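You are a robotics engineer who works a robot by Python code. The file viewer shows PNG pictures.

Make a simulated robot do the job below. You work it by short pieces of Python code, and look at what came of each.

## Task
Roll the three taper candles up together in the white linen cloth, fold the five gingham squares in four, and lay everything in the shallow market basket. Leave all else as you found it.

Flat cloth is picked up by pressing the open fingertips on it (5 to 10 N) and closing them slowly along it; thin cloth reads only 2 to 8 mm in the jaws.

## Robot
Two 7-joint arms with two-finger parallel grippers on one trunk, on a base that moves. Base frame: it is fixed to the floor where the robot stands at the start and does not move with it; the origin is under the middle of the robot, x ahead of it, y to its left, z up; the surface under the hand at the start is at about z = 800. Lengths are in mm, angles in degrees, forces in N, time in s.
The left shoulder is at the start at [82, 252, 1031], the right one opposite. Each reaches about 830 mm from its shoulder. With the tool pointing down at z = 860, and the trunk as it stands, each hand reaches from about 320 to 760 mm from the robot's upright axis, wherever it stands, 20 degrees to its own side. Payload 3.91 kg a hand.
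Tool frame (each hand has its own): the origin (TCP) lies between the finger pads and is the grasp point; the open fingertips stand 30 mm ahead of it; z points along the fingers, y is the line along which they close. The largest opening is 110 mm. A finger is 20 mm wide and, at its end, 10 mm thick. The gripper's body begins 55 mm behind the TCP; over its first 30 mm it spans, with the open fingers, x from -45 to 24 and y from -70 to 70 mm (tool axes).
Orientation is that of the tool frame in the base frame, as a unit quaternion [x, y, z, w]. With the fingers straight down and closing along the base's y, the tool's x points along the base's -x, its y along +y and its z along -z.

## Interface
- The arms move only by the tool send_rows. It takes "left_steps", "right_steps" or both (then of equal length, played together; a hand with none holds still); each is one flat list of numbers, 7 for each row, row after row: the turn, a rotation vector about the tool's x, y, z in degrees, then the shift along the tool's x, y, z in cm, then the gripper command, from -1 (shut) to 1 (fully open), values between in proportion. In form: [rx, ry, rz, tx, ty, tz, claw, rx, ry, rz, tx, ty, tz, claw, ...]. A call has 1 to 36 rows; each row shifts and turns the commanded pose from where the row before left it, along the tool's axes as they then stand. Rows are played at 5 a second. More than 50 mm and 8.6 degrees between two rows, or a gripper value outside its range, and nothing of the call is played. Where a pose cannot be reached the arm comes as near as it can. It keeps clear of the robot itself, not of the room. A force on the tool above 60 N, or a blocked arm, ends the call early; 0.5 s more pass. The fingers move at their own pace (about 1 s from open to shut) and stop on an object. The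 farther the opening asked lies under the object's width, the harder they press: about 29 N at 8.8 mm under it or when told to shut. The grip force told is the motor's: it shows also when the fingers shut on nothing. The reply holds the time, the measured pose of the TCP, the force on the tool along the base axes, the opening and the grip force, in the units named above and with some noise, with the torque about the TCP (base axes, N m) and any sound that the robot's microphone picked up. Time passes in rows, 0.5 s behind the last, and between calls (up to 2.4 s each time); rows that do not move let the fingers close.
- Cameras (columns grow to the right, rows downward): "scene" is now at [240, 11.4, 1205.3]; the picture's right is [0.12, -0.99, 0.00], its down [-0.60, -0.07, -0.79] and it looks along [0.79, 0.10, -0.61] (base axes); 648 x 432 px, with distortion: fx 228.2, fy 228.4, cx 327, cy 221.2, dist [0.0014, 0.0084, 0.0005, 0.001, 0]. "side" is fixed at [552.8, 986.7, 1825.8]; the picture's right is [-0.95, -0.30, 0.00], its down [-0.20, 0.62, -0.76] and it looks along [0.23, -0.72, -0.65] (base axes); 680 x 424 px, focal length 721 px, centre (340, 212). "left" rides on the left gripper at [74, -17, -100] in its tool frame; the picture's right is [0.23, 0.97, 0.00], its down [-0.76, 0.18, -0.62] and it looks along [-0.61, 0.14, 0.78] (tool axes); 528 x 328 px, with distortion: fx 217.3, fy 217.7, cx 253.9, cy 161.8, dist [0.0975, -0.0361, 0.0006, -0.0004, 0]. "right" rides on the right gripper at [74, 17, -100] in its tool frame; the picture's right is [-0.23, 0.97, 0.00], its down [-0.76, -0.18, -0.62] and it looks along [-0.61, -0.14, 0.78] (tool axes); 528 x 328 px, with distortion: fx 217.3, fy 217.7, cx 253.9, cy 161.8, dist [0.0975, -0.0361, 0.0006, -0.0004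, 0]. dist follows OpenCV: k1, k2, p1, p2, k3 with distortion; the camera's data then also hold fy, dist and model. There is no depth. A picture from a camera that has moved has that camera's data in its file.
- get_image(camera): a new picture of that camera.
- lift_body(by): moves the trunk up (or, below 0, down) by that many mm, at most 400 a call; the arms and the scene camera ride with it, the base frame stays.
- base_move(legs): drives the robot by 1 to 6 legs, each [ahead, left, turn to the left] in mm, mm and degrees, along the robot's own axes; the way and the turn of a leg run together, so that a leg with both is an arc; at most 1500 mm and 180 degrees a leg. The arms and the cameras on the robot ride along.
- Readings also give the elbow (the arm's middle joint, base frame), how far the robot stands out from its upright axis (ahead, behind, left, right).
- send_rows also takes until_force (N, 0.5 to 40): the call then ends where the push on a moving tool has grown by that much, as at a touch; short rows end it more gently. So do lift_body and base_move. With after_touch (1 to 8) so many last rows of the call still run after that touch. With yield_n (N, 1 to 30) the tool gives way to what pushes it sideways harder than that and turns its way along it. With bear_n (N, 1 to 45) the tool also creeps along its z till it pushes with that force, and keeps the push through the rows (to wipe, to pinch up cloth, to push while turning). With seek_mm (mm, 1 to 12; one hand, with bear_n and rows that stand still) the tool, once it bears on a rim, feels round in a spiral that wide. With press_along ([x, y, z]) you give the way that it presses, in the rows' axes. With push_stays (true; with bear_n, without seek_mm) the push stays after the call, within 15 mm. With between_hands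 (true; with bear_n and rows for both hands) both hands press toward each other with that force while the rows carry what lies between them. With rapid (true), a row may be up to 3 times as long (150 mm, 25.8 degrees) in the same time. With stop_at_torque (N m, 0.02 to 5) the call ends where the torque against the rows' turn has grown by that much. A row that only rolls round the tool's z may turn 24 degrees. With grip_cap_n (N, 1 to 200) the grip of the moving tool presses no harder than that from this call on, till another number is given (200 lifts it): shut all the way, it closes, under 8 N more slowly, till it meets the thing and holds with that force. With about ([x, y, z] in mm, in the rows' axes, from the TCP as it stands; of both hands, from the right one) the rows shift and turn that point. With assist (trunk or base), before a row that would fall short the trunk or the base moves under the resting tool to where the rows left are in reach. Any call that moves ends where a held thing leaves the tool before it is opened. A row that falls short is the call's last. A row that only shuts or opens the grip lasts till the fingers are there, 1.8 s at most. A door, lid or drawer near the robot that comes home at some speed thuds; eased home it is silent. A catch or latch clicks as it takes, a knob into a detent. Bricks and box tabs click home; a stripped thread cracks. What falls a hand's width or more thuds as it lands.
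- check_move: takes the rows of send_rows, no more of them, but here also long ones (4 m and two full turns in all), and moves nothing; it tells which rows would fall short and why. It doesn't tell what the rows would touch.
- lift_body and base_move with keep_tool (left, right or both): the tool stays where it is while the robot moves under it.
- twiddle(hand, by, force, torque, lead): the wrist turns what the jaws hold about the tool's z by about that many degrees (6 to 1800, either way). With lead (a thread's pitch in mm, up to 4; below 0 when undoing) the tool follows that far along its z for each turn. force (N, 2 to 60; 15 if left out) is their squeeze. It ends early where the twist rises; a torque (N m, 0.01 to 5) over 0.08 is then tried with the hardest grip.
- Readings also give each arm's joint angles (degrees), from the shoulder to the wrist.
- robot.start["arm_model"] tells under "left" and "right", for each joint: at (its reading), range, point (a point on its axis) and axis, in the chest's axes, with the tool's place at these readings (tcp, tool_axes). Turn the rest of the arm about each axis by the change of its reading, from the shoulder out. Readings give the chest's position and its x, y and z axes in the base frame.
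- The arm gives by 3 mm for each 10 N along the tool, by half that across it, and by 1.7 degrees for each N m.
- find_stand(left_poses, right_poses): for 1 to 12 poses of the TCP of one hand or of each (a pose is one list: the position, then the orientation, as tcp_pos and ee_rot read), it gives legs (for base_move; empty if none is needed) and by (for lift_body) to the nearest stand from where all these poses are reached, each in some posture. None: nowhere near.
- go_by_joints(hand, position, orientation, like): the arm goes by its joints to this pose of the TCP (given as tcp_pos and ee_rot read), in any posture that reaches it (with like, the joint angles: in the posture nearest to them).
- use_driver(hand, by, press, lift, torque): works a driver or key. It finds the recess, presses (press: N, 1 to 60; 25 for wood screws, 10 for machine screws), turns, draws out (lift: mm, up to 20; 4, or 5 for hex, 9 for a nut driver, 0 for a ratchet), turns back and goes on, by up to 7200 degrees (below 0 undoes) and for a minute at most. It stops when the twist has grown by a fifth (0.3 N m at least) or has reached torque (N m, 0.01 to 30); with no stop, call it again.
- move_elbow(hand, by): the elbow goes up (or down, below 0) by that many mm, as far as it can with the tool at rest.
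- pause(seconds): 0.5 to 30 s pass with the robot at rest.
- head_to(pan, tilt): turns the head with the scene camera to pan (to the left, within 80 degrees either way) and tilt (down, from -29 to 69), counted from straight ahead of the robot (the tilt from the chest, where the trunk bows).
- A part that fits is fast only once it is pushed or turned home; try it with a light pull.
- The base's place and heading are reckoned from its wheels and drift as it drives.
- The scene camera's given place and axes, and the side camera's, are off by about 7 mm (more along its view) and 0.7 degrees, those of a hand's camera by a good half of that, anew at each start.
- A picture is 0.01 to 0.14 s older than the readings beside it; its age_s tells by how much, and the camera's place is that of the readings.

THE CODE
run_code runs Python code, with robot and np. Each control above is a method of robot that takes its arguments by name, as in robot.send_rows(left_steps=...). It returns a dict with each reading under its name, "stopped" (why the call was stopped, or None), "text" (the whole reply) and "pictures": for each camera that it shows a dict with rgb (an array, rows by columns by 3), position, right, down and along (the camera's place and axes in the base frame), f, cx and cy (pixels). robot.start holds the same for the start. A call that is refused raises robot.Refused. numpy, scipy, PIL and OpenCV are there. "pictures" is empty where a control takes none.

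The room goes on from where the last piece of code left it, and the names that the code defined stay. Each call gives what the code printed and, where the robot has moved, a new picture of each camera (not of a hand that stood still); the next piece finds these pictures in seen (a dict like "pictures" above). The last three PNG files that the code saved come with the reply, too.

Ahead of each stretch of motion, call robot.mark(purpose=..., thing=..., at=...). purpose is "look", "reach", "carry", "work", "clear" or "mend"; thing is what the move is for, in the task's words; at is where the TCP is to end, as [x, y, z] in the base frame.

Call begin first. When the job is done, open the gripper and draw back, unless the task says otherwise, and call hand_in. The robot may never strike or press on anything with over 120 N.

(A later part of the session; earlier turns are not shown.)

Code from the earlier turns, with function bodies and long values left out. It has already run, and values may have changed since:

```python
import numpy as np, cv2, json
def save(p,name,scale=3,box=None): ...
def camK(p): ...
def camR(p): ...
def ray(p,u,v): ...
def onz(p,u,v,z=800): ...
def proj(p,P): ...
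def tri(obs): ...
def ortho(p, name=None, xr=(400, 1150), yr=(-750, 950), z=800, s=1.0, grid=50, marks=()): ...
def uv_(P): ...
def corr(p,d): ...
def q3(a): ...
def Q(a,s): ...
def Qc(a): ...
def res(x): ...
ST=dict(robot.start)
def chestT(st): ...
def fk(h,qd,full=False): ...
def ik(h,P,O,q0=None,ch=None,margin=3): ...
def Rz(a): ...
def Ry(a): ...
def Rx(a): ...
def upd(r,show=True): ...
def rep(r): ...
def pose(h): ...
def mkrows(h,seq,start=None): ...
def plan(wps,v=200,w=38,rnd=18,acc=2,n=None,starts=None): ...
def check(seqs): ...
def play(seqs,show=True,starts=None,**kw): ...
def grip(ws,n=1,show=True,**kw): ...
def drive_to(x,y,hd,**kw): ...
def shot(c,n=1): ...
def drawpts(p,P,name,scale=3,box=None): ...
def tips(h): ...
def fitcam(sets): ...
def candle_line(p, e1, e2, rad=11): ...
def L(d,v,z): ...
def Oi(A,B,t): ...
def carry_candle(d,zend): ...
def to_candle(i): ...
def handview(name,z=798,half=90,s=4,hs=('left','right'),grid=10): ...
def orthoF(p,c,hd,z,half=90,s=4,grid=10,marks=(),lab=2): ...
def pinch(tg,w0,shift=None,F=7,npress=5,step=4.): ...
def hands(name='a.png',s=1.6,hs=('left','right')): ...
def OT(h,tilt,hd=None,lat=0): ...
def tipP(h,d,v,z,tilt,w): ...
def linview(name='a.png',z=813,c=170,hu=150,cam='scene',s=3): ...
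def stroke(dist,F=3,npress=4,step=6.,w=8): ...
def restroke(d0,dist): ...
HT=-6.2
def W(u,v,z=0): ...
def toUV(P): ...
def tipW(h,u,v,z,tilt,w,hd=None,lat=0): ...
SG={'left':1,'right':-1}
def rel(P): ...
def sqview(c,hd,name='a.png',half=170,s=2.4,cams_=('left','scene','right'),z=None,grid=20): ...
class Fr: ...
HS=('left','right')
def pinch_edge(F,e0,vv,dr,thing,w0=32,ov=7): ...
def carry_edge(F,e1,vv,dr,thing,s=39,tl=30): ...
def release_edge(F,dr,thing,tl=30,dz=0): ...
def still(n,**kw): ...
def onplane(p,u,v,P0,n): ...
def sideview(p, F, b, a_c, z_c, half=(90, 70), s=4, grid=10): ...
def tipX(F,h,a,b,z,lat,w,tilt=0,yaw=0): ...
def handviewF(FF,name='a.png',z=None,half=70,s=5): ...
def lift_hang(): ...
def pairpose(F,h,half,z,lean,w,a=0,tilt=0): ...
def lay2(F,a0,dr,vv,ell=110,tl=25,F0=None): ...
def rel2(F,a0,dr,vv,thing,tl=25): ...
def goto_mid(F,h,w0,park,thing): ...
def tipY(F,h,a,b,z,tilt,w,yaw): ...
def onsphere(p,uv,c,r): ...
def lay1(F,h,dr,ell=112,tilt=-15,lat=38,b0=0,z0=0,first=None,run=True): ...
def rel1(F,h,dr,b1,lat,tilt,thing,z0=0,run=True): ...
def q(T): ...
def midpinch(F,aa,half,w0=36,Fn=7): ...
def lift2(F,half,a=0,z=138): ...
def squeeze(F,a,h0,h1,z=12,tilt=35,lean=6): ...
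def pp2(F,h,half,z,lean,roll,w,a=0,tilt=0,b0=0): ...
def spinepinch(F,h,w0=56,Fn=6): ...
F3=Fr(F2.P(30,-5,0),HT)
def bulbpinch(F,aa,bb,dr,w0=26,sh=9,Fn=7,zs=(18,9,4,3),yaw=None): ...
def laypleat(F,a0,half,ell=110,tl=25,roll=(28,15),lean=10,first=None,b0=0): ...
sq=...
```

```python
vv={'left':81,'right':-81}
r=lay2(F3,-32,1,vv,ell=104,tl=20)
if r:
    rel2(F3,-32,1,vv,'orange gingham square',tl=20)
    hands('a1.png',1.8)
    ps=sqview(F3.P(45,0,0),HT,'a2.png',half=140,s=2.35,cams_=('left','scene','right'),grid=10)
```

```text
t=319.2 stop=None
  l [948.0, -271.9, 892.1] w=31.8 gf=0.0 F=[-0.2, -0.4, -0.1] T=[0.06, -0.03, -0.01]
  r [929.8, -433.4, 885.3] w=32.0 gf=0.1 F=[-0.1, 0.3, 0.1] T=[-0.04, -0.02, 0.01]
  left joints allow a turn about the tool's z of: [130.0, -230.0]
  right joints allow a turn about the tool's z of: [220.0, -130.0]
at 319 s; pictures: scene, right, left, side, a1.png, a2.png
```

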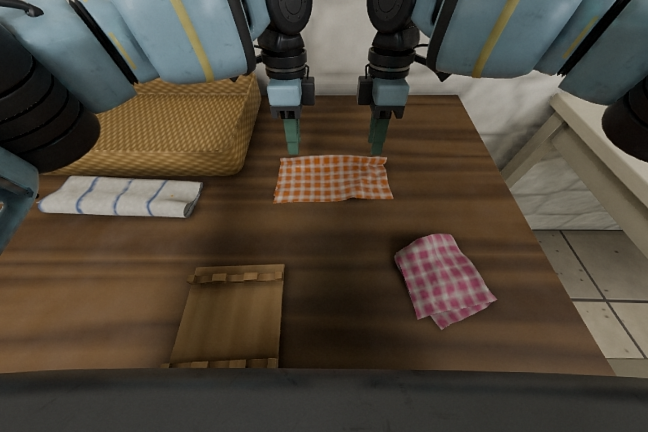

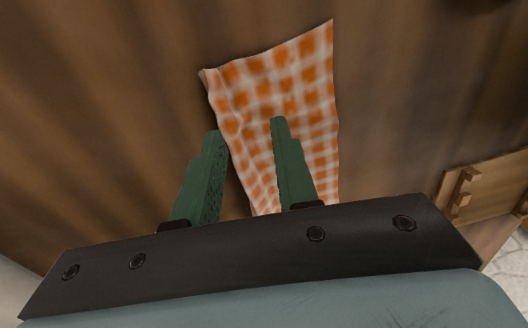

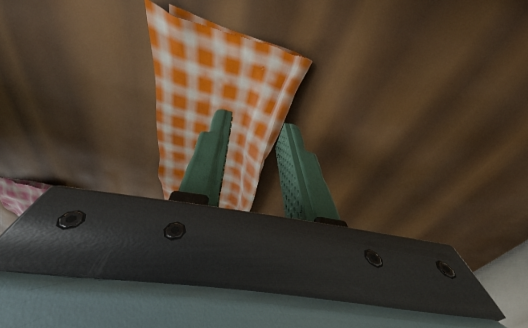

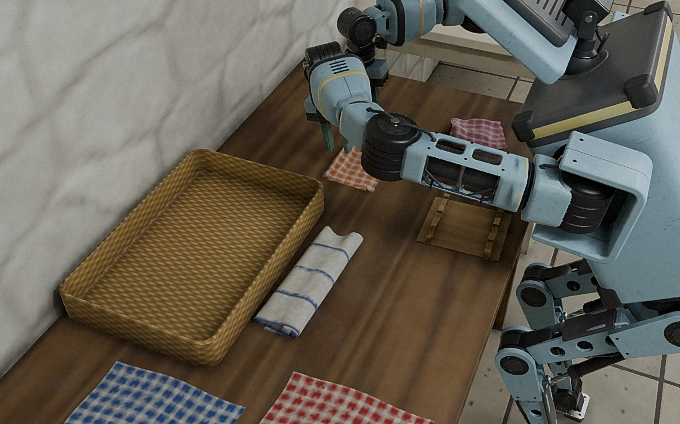

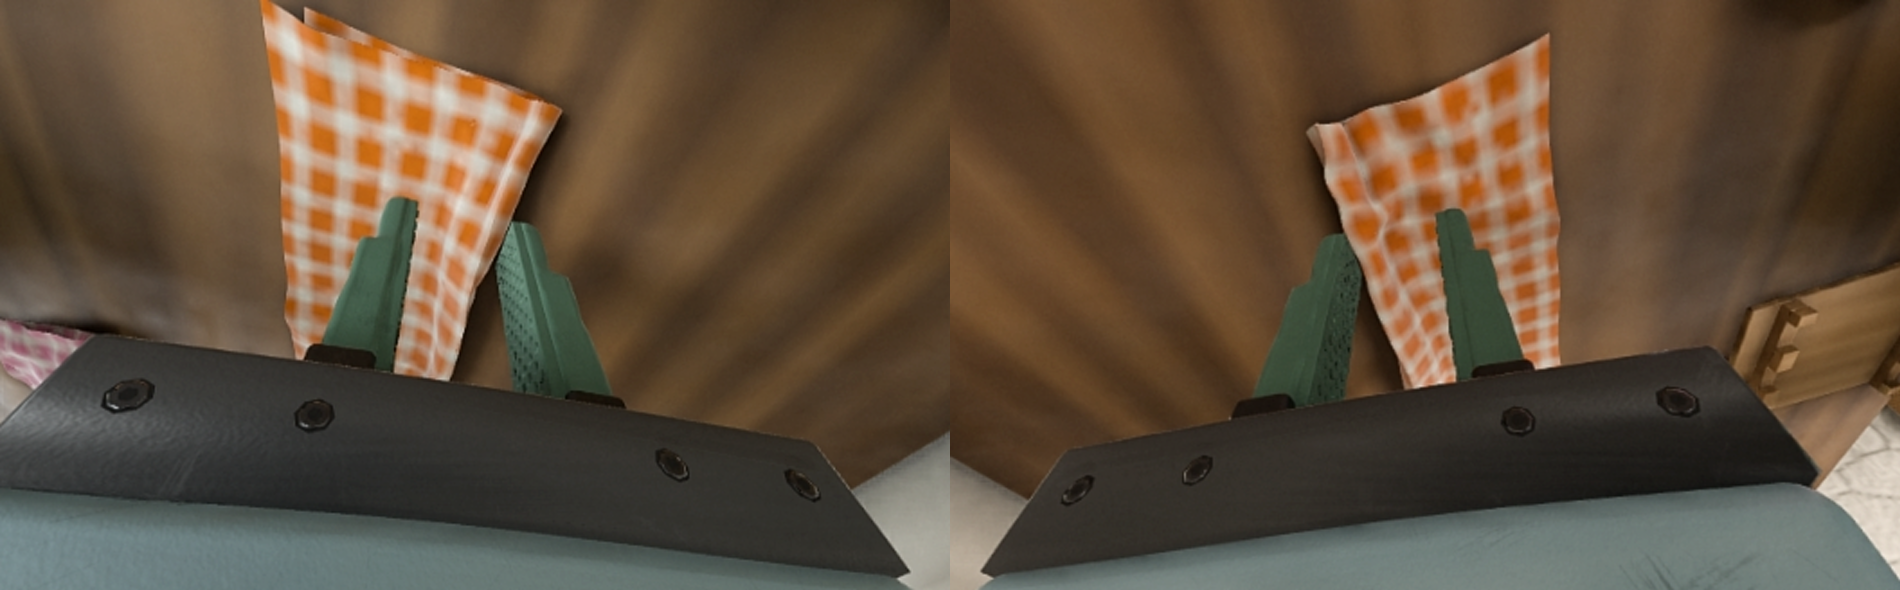

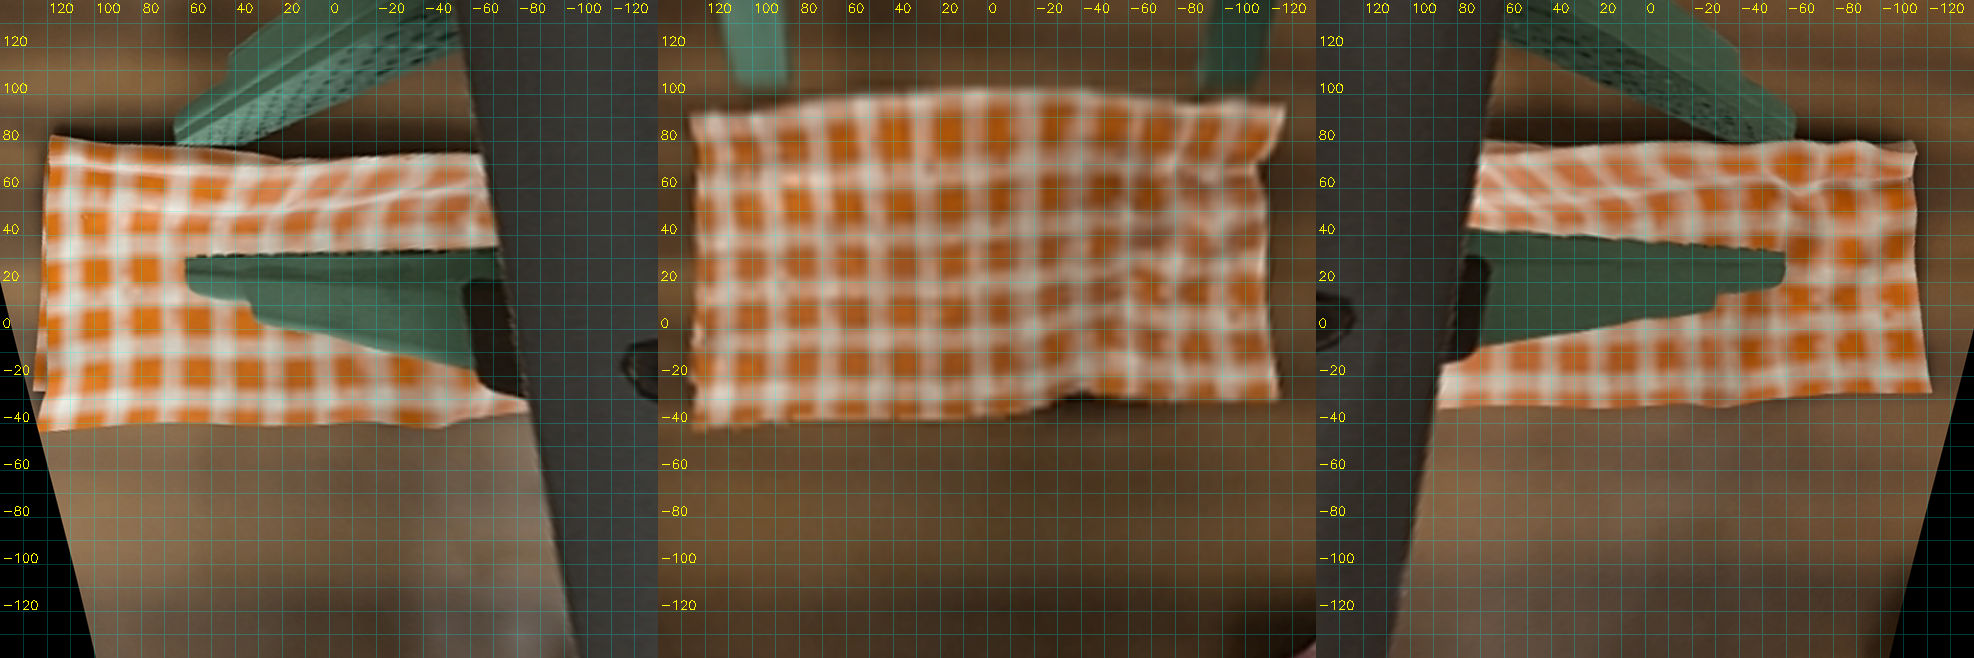

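```python
FP=Fr(F3.P(45+29,123,0),HT+90)
def pairmove(c0,hd0,half0,z0,c1,hd1,half1,z1,w0,w1,tilt0=0,tilt1=0,n=4,zmid=None,lean1=0):
    wp={h:[] for h in HS}
    for k in range(1,n+1):
        t=k/n; F=Fr(np.array(c0)*(1-t)+np.array(c1)*t,hd0+(hd1-hd0)*t)
        z=z0+(z1-z0)*t**3+((zmid or 0)*np.sin(np.pi*t))
        for h in HS: wp[h].append(pp2(F,h,half0+(half1-half0)*t**2,z,lean1*t,0,w0+(w1-w0)*t,tilt=tilt0+(tilt1-tilt0)*t))
    return wp
wp=pairmove(F3.P(100,0,0),HT,81,58,FP.P(-10,0,0),HT+90,50,30,32,26,tilt0=-9,lean1=4)
sq=plan(wp,v=200,w=41); c=check(sq); print(len(sq['left']),c)
# reach of the carry's end
print(check(plan({h:[pp2(FP,h,46,60,8,0,0,a=-120),pp2(FP,h,46,12,8,0,0,a=-222,tilt=25)] for h in HS})))
```

```text
13 right hand would fall short: row 8, 9, 10, 11, 12, 13 (row 8: the arm would meet the robot's body; short by 11.0 mm and 4.0 degrees; no clear posture reaches the last pose from here; it does with the base 100.0 mm ahead and 0.0 to the left and the trunk moved by -150.0; with assist the robot looks for a place from which the rows are in reach)
left hand would fall short: row 16 (row 16: the arm would meet the robot's body; short by 29.0 mm and 6.0 degrees; no clear posture reaches the last pose from here; it does with the base 0.0 mm ahead and -100.0 to the left; it does with the tool turned by [-11.0, -8.0, -6.0] degrees about the base axes; with assist the robot looks for a place from which the rows are in reach)
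at 319 s; pictures: scene, side
```

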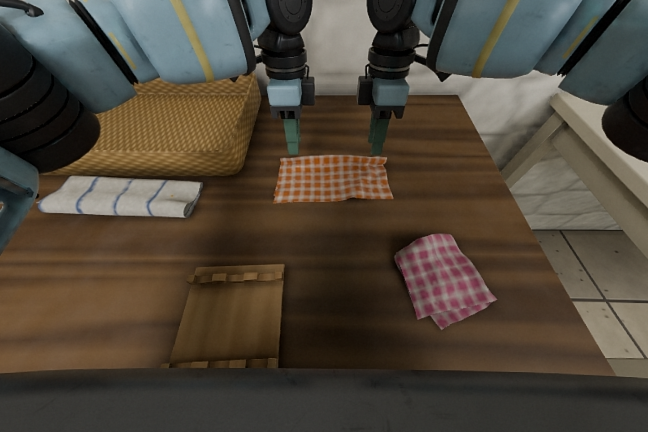

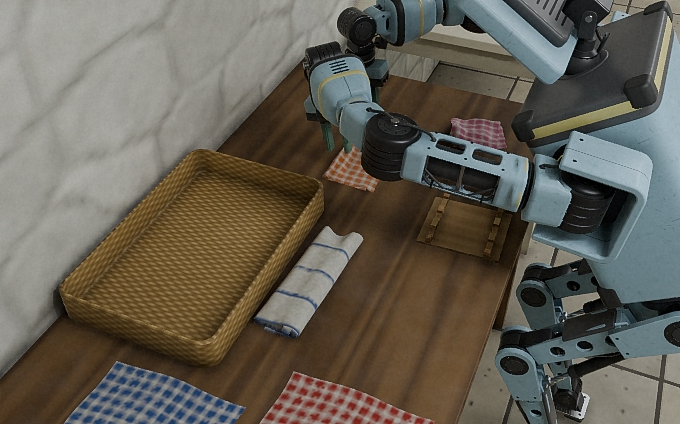

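```python
def tryseq(wp,**k):
    sq=plan(wp,v=240,w=42,**k)
    if len(sq['left'])>36: sq=plan(wp,n=36,**k)
    try: c=check(sq)
    except robot.Refused as e: return 'refused '+str(e)[:80]
    return 'ok' if 'every row' in c else c[:110]
base=np.array(ST['robot x, y, heading'])
FR=Fr(np.r_[base[:2],0],base[2])
for half,lean in ((49,0),(49,8),(98,0)):
  for yaw in (45,60,75,90,-60,-75,-90):
    out=[]
    for (ah,lt) in ((540,0),(540,110),(540,-110)):
        wp=pairmove(F3.P(100,0,0),HT,81,58,FR.P(ah,lt,0),HT+yaw,half,5,32,26,tilt0=-9,lean1=lean)
        out.append(tryseq(wp)[:45])
    print(half,lean,yaw,out)
```

```text
49 0 45 ['ok', 'ok', 'ok']
49 0 60 ['ok', 'ok', 'ok']
49 0 75 ['ok', 'ok', 'ok']
49 0 90 ['ok', 'right hand would fall short: row 11, 12 (row ', 'left hand would fall short: row 12 (row 12: t']
49 0 -60 ['ok', 'ok', 'ok']
49 0 -75 ['ok', 'ok', 'ok']
49 0 -90 ['ok', 'right hand would fall short: row 12 (row 12: ', 'left hand would fall short: row 11, 12 (row 1']
49 8 45 ['ok', 'ok', 'ok']
49 8 60 ['ok', 'ok', 'ok']
49 8 75 ['ok', 'right hand would fall short: row 10, 11 (row ', 'ok']
49 8 90 ['ok', 'right hand would fall short: row 10, 11, 12, ', 'ok']
49 8 -60 ['ok', 'ok', 'ok']
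49 8 -75 ['ok', 'ok', 'left hand would fall short: row 10, 11 (row 1']
49 8 -90 ['ok', 'ok', 'left hand would fall short: row 10, 11, 12, 1']
98 0 45 ['ok', 'ok', 'ok']
98 0 60 ['ok', 'ok', 'ok']
98 0 75 ['ok', 'right hand would fall short: row 9, 10, 11 (r', 'ok']
98 0 90 ['ok', 'right hand would fall short: row 9, 10, 11, 1', 'ok']
98 0 -60 ['ok', 'ok', 'ok']
98 0 -75 ['ok', 'ok', 'left hand would fall short: row 9, 10, 11 (ro']
98 0 -90 ['ok', 'ok', 'left hand would fall short: row 9, 10, 11, 12']
at 319 s; pictures: scene, side
```

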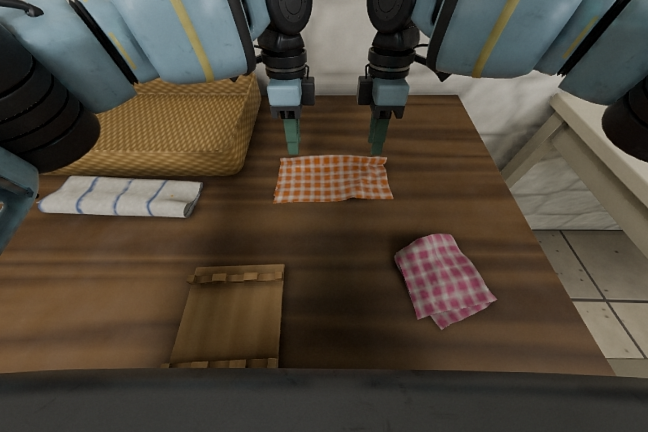

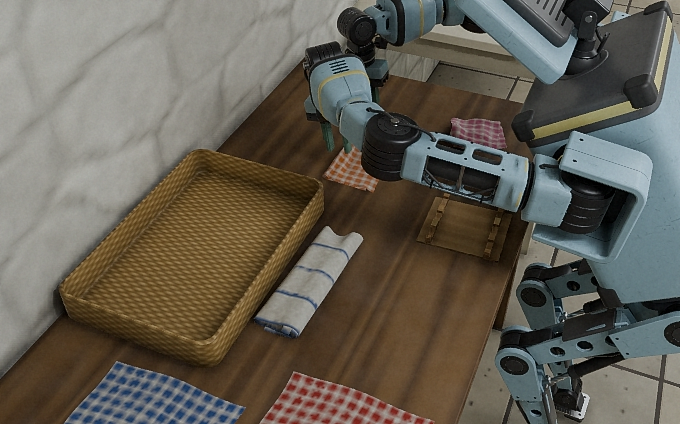

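```python
def relF(Fw,bu,bv,bh):
    # the frame Fw as it would stand to the robot if the base were at (bu,bv,HT+bh)
    Bf=Fr(W(bu,bv,0),HT+bh); l=Bf.loc(Fw.c)
    return Fr(FR.P(l[0],l[1],0),FR.hd+Fw.hd-Bf.hd)
def turnpath(F,dr,half,lean=8,tl=25,L=222):
    pts=[(0,3,0,0),(8,30,0,.6),(50,62,.1,1),(115,68,.4,1),(180,45,.8,1),(L,12,1,1)]
    return {h:[pp2(F,h,half,z,lean*l,0,0,a=dr*a,tilt=-dr*t*tl) for a,z,t,l in pts] for h in HS}
cL=F3.P(45+29,105,0)
for sgn in (90,-90):
  for (bu,bv,bh) in [(362,-238,0),(362,-130,0),(362,-60,0),(380,-130,0),(362,-300,0),(362,-238,np.sign(sgn)*15),(362,-130,-15),(370,-60,-20)]:
    F=relF(Fr(cL,HT+sgn),bu,bv,bh)
    wp=pairmove(F3.P(100,0,0),HT,81,58,F.c,F.hd,49,5,32,26,tilt0=-9)
    tp=turnpath(F,-1 if sgn>0 else 1,48)
    print(sgn,bu,bv,bh,tryseq({h:wp[h]+tp[h] for h in HS}))
```

```text
90 362 -238 0 left hand would fall short: row 16, 17, 18 (row 16: the arm would meet the other arm; short by 47.0 mm and 6.0
90 362 -130 0 left hand would fall short: row 15, 16, 17, 18 (row 15: the arm would meet the robot's body; short by 41.0 mm 
90 362 -60 0 left hand would fall short: row 11, 14, 15, 16, 17, 18 (row 11: the arm would meet the other arm; short by 8.0
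90 380 -130 0 left hand would fall short: row 15, 16, 17, 18 (row 15: the arm would meet the robot's body; short by 39.0 mm 
90 362 -300 0 left hand would fall short: row 15, 16 (row 15: the arm would meet the other arm; short by 4.0 mm and 1.0 degr
90 362 -238 15 left hand would fall short: row 14, 15, 16, 17 (row 14: the arm would meet the robot's body; short by 44.0 mm 
90 362 -130 -15 left hand would fall short: row 17, 18 (row 17: the arm would meet the other arm; short by 30.0 mm and 4.0 deg
90 370 -60 -20 left hand would fall short: row 18, 19, 21 (row 18: the arm would meet the other arm; short by 41.0 mm and 5.0
-90 362 -238 0 left hand would fall short: row 15, 16, 17, 18 (row 15: the arm would meet the robot's body; short by 42.0 mm 
-90 362 -130 0 left hand would fall short: row 11, 13, 14, 15, 16, 17, 18 (row 11: the arm would meet the other arm; short by
-90 362 -60 0 left hand would fall short: row 9, 10, 11, 12, 13, 14, 15, 16, 17, 18 (row 9: the arm would meet the robot's b
-90 380 -130 0 left hand would fall short: row 13, 14, 15, 16, 17, 18 (row 13: the arm would meet the robot's body; short by 
-90 362 -300 0 left hand would fall short: row 16, 17, 18 (row 16: the arm would meet the robot's body; short by 44.0 mm and 
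-90 362 -238 -15 left hand would fall short: row 16, 17 (row 16: the arm is stretched; short by 29.0 mm and 3.0 degrees; no cle
-90 362 -130 -15 left hand would fall short: row 14, 15, 16, 17 (row 14: the arm would meet the robot's body; short by 25.0 mm 
-90 370 -60 -20 left hand would fall short: row 13, 14, 15, 16 (row 13: the arm is stretched; short by 39.0 mm and 5.0 degrees
at 319 s; pictures: scene, side
```

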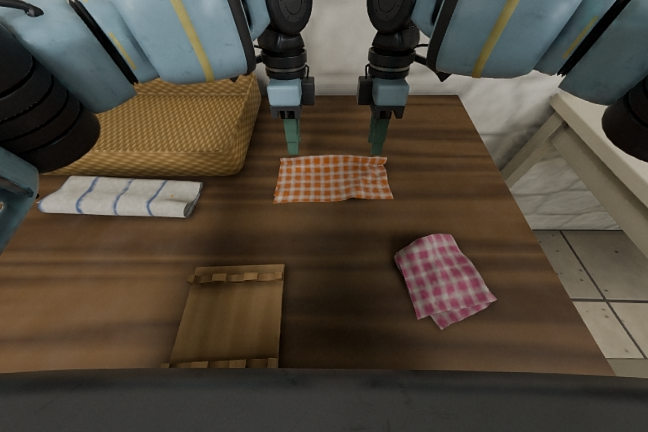

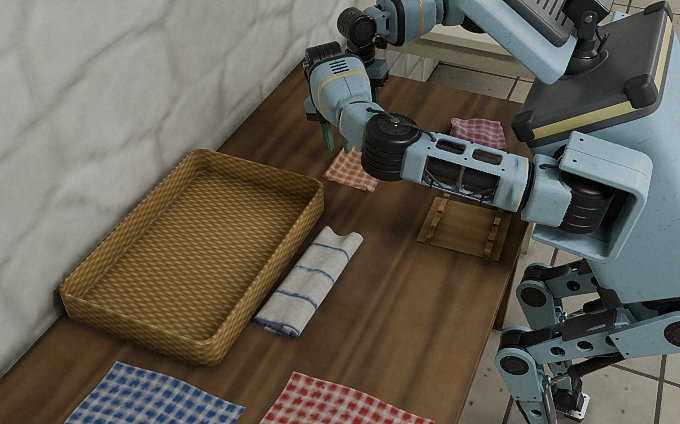

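```python
def laypath(F,a0,dr,half,ell=110,tl=25):
    pts=[(0,ell+28,0),(9,ell+8,0),(36,ell-18,.12),(76,ell-55,.48),(110,25,.85),(128,12,1),(139,48,.7)]
    return {h:[F.tip(h,a0+dr*a,half*SG[h],z,-dr*t*tl,0) for a,z,t in pts] for h in HS}
def scan(cen,psi,half):
    F1=Fr(cen,FR.hd+psi); phi=psi-90*np.sign(psi); F2_=Fr(cen,FR.hd+phi)
    wp=pairmove(F3.P(100,0,0),HT,81,58,F1.P(80,0,0),F1.hd,half,138,0,0,tilt0=-9,n=3)
    lp=laypath(F1,80,-1,half); r1=tryseq({h:wp[h]+lp[h][1:] for h in HS})
    Fe=Fr(F2_.P(108,0,0),F2_.hd)
    wp=pairmove(F3.P(100,0,0),HT,81,58,Fe.c,Fe.hd,50,5,0,0,tilt0=-9,n=3); tp=turnpath(Fe,-1,49,lean=4)
    return r1[:75],tryseq({h:wp[h]+tp[h] for h in HS})[:75]
for psi in (45,60,-45,-60):
  for ah,lt in ((545,-30),(520,0),(490,0)):
    print(psi,ah,lt,scan(FR.P(ah,lt,0),psi,90))
```

```text
45 545 -30 ('ok', "left hand would fall short: row 5, 6 (row 5: the arm would meet the robot's")
45 520 0 ('ok', 'ok')
45 490 0 ('ok', 'ok')
60 545 -30 ('ok', "left hand would fall short: row 4 (row 4: the arm would meet the robot's bo")
60 520 0 ('ok', 'ok')
60 490 0 ('ok', 'ok')
-45 545 -30 ("left hand would fall short: row 6 (row 6: the arm would meet the robot's bo", 'ok')
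-45 520 0 ('ok', 'ok')
-45 490 0 ('ok', 'ok')
-60 545 -30 ("left hand would fall short: row 7, 8 (row 7: the arm would meet the robot's", 'ok')
-60 520 0 ('ok', 'ok')
-60 490 0 ('ok', 'ok')
at 319 s; pictures: scene, side
```

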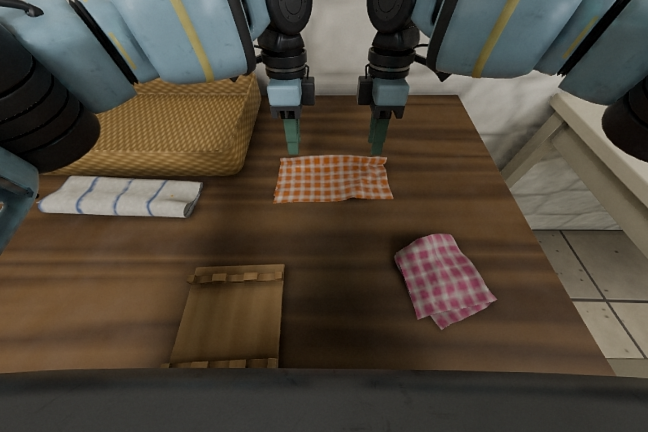

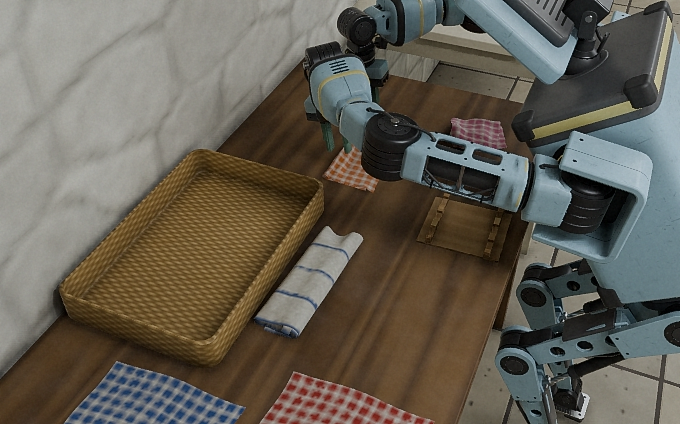

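```python
F4=Fr(F3.P(45,3,0),HT)
robot.mark(purpose='reach',thing='orange gingham square',at=list(F4.tip('right',69,-86,3,0,28)[0]))
aa={'left':79+3-17,'right':79+3-14}; ww={'left':34,'right':28}; sh={'left':2,'right':-10}
sq=plan({h:[F4.tip(h,aa[h],86*SG[h],34,0,ww[h]),F4.tip(h,aa[h],86*SG[h],3,0,ww[h])] for h in HS},v=[100,60]); print(check(sq))
play(sq,show=False)
def pinch2(tg,ww,shift,F=7,npress=5,n=8):
    seqs={}
    for h,(P,O) in tg.items():
        s=shift[h]; w0=ww[h]
        seqs[h]=[(P,O,w0)]*npress+[(P+s*(i+1)/n,O,w0*(1-(i+1)/n)) for i in range(n)]+[(P+s,O,0)]*2
    return play(seqs,starts=tg,bear_n=F,grip_cap_n=200)
hands('a2.png',1.8)
r=pinch2({h:F4.tip(h,aa[h],86*SG[h],3,0,0)[:2] for h in HS},ww,{h:F4.eu*sh[h] for h in HS})
hands('a1.png',1.8)
```

```text
every row is in reach
t=323.9 stop=None
  l [952.8, -266.2, 835.8] w=8.2 gf=13.4 F=[-2.5, -0.5, 7.3] T=[0.08, 0.06, 0.0]
  r [926.8, -434.9, 826.9] w=2.1 gf=17.4 F=[2.0, 0.5, 6.9] T=[-0.08, 0.0, 0.01]
  left_mean force: [-2.62, -0.63, 7.37]
  right_mean force: [1.93, 0.7, 6.92]
  left joints allow a turn about the tool's z of: [130.0, -210.0]
  right joints allow a turn about the tool's z of: [210.0, -130.0]
at 324 s; pictures: scene, right, left, side, a2.png, a1.png
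```

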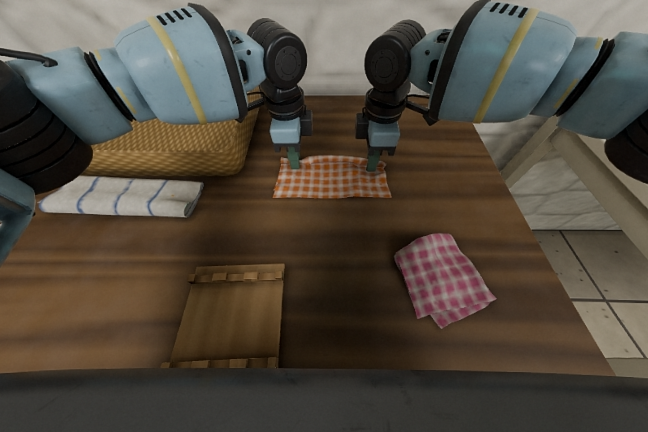

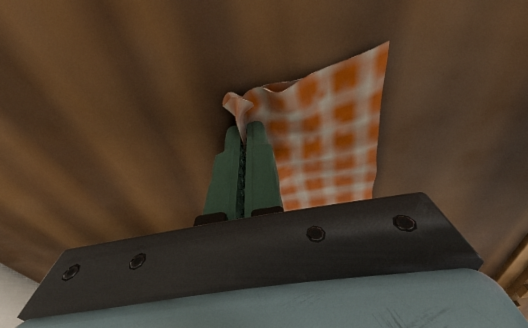

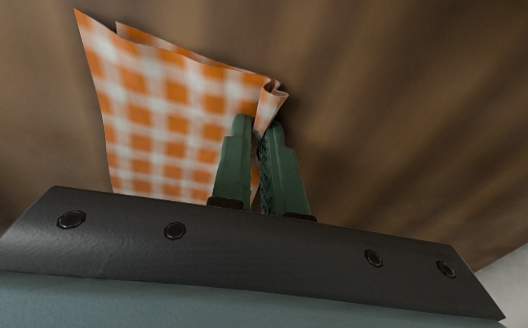

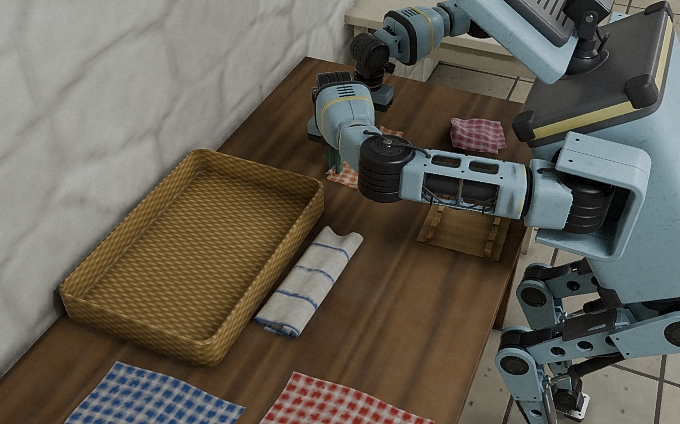

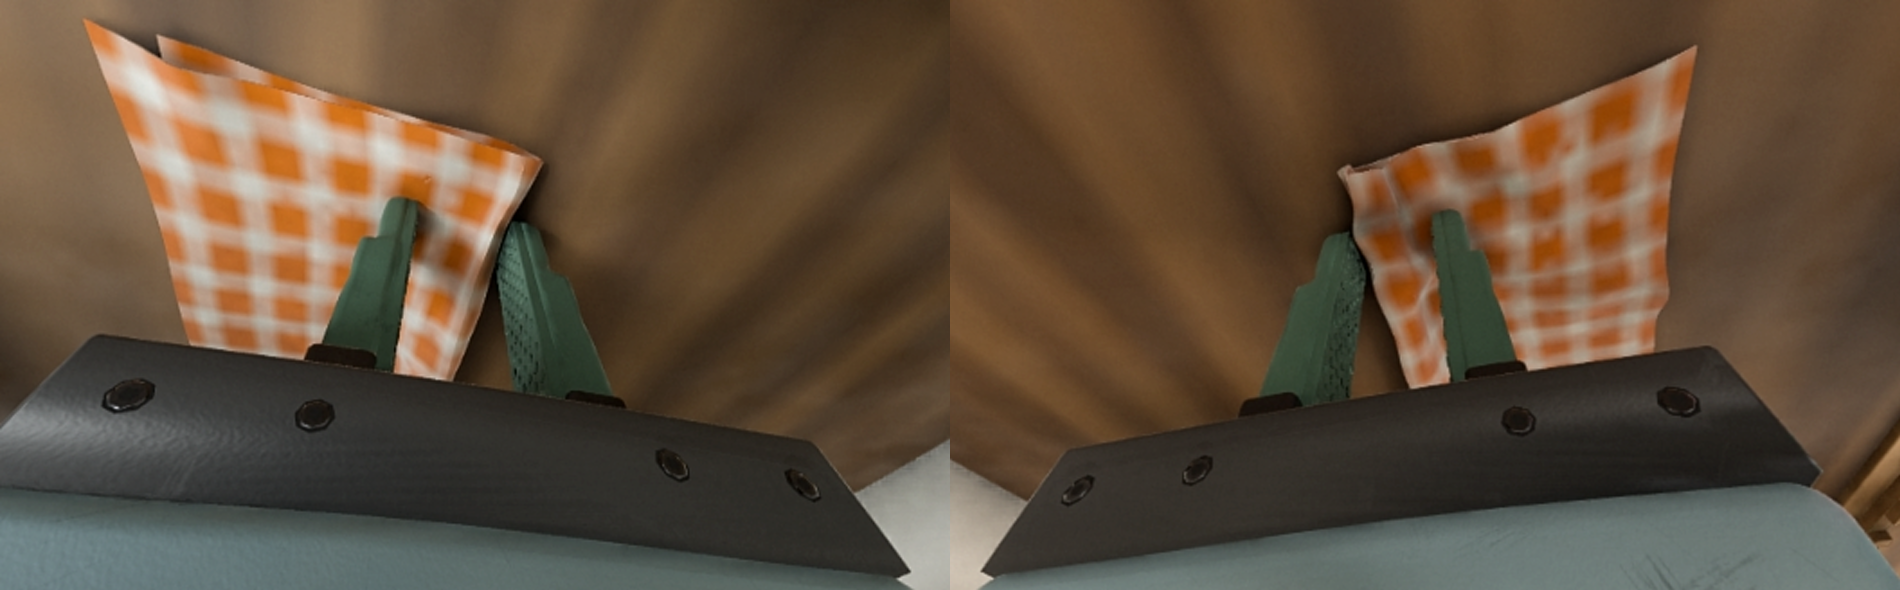

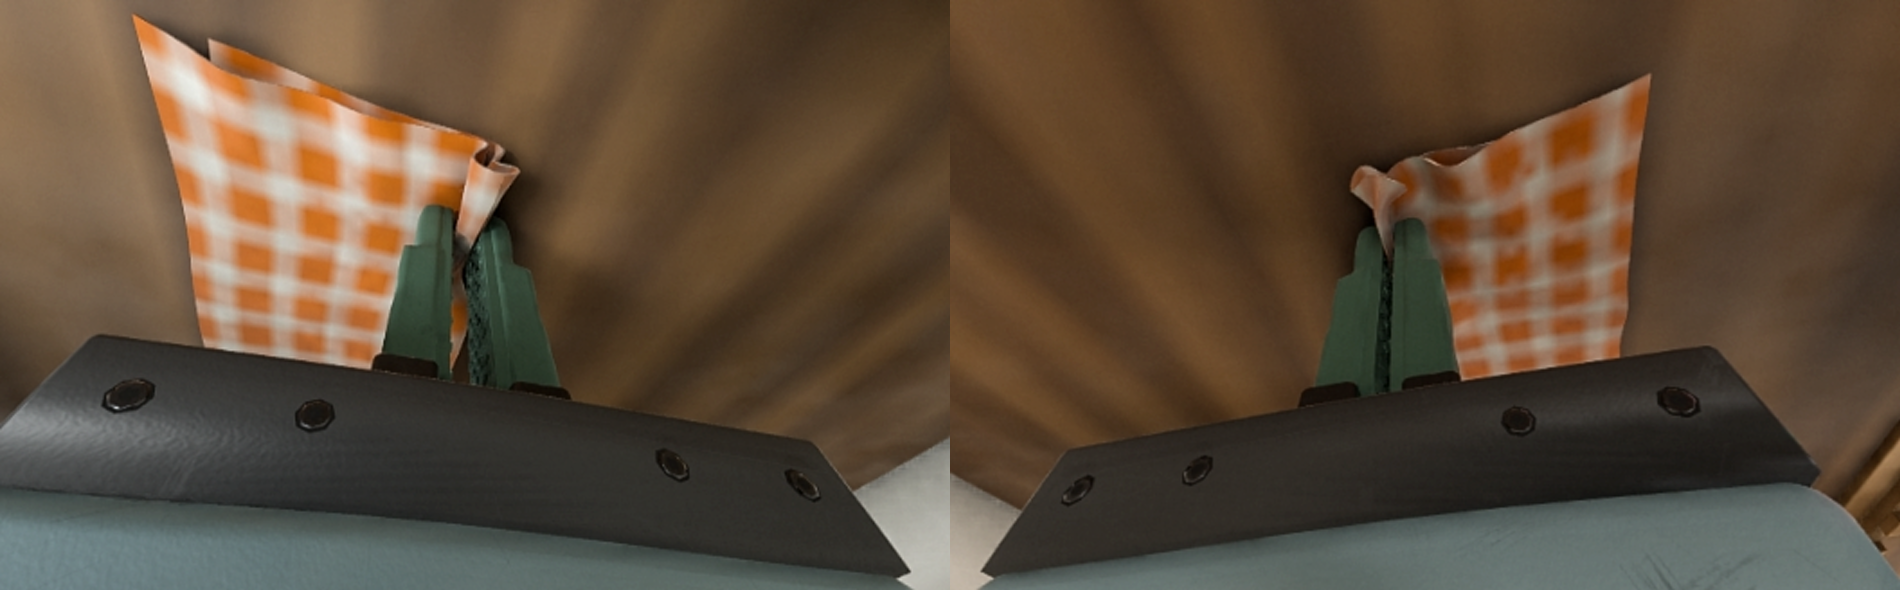

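```python
robot.mark(purpose='work',thing='orange gingham square',at=list(Fr(W(882,-238,0),HT+60).tip('right',-48,-86,12,25,0)[0]))
F5=Fr(W(882,-238,0),HT+60)
a0={h:F4.loc(pose(h)[0])[0] for h in HS}; print(a0)
wp={h:[F4.tip(h,a0[h]-3,86*SG[h],22,0,0),F4.tip(h,40,86*SG[h],110,0,0)] for h in HS}
w2=pairmove(F4.P(40,0,0),HT,86,135,F5.P(80,0,0),F5.hd,86,138,0,0,n=3)
sq=plan({h:wp[h]+w2[h] for h in HS},v=[45,100,120,120,120],w=32); c=check(sq); print(len(sq['left']),c)
if 'every row' in c:
    for h in HS: sq[h]+=[sq[h][-1]]*2
    r=play(sq)
    hands('a1.png',1.8)
    save(shot('scene',3),'a2.png',5,(220,60,420,220))
```

```text
{'left': np.float64(64.9764669617653), 'right': np.float64(57.34803320609115)}
18 every row is in reach
t=328.1 stop=None
  l [830.4, -216.4, 969.4] w=2.2 gf=29.0 F=[-0.5, -0.3, -0.4] T=[0.05, -0.07, -0.03]
  r [968.6, -318.4, 962.1] w=2.1 gf=17.4 F=[0.1, 0.2, -0.2] T=[-0.03, 0.02, -0.02]
  left_mean force: [-0.52, -0.37, -0.38]
  right_mean force: [0.19, 0.29, -0.03]
  left joints allow a turn about the tool's z of: [210.0, -140.0]
  right joints allow a turn about the tool's z of: [0.0, 0.0]
at 329 s; pictures: scene, right, left, side, a1.png, a2.png
```

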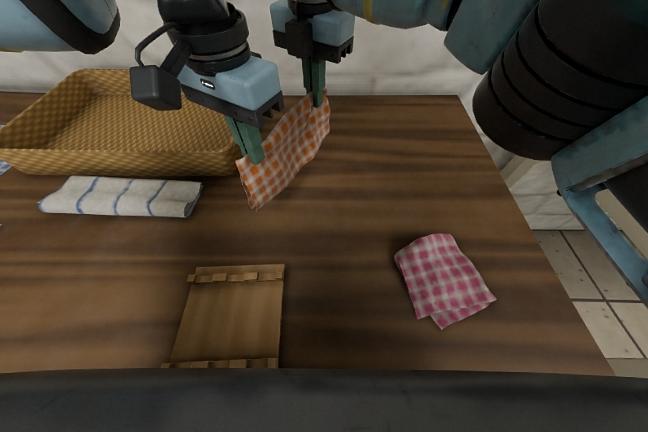

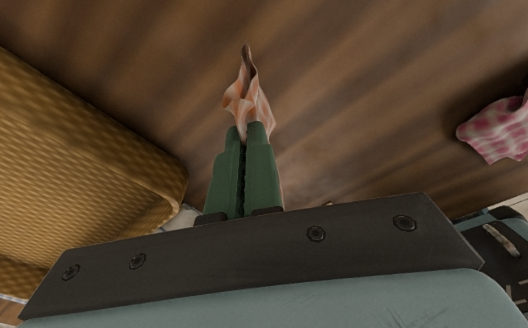

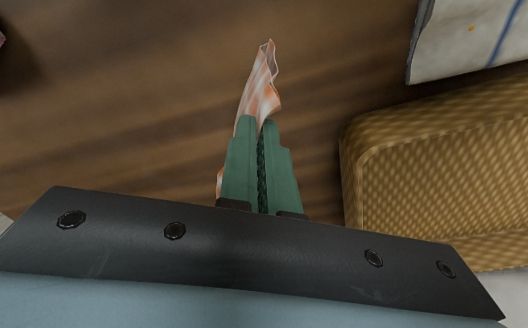

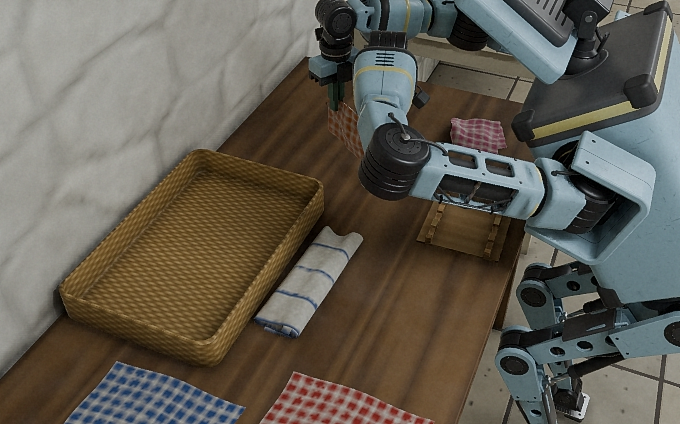

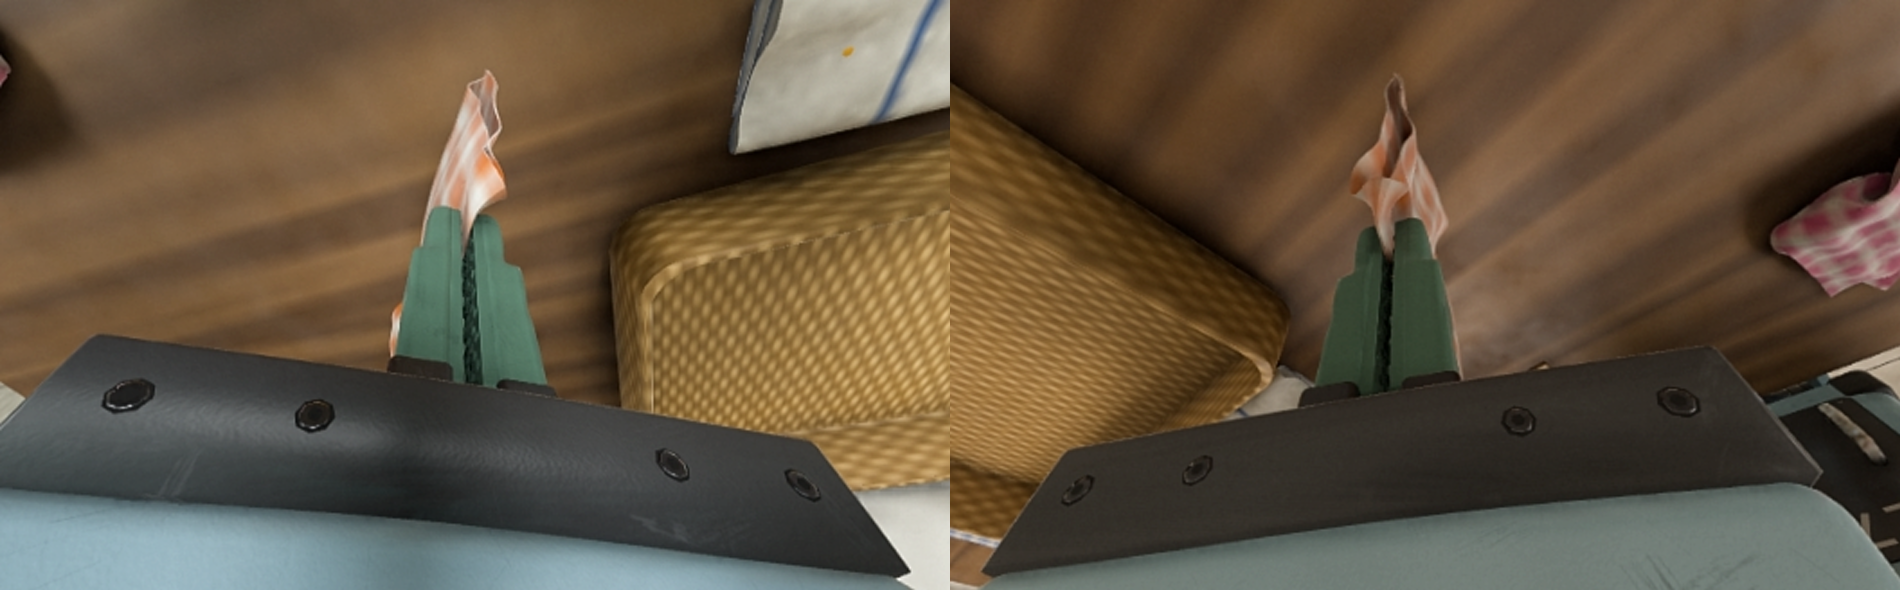

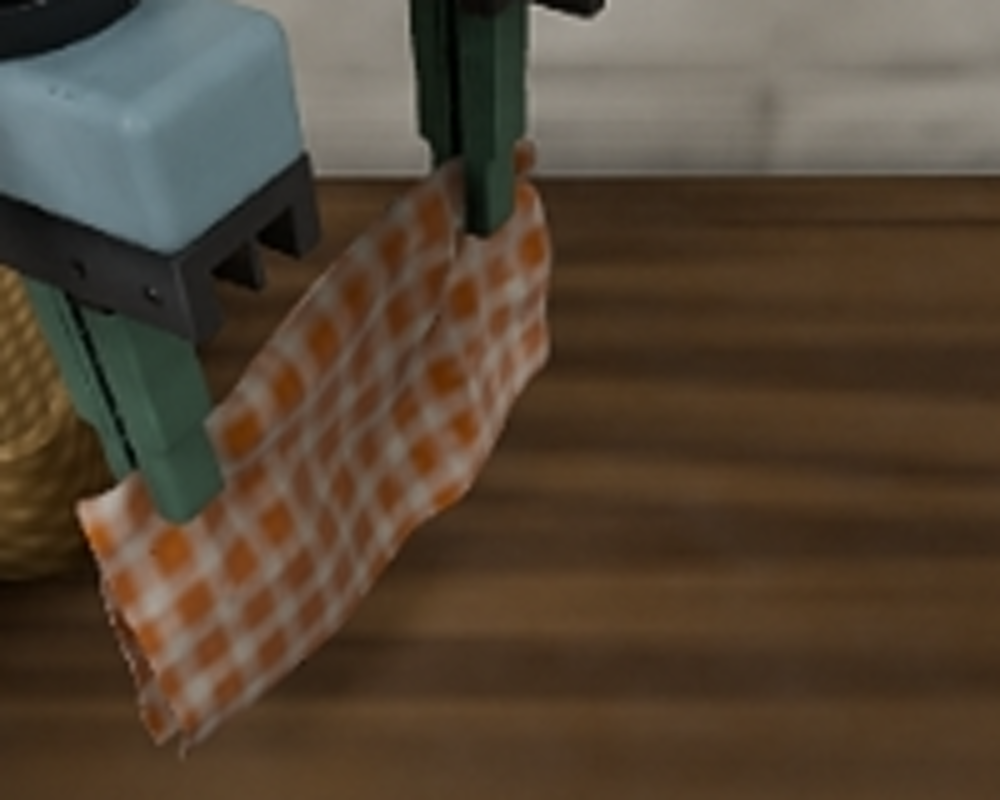

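```python
vv={'left':86.5,'right':-86.5}
r=lay2(F5,80,-1,vv,ell=108,tl=25)
if r:
    rel2(F5,80,-1,vv,'orange gingham square',tl=25)
    hands('a1.png',1.8)
    ps=sqview(F5.c,F5.hd,'a2.png',half=140,s=2.35,cams_=('left','scene','right'),grid=10)
```

```text
t=333.2 stop=None
  l [746.9, -327.6, 892.5] w=32.2 gf=0.2 F=[-0.5, -1.1, 0.0] T=[0.15, -0.06, 0.0]
  r [886.9, -429.1, 885.6] w=32.3 gf=0.0 F=[0.1, 0.4, 0.5] T=[-0.06, 0.03, 0.0]
  left joints allow a turn about the tool's z of: [240.0, -110.0]
  right joints allow a turn about the tool's z of: [260.0, -80.0]
at 333 s; pictures: scene, right, left, side, a1.png, a2.png
```

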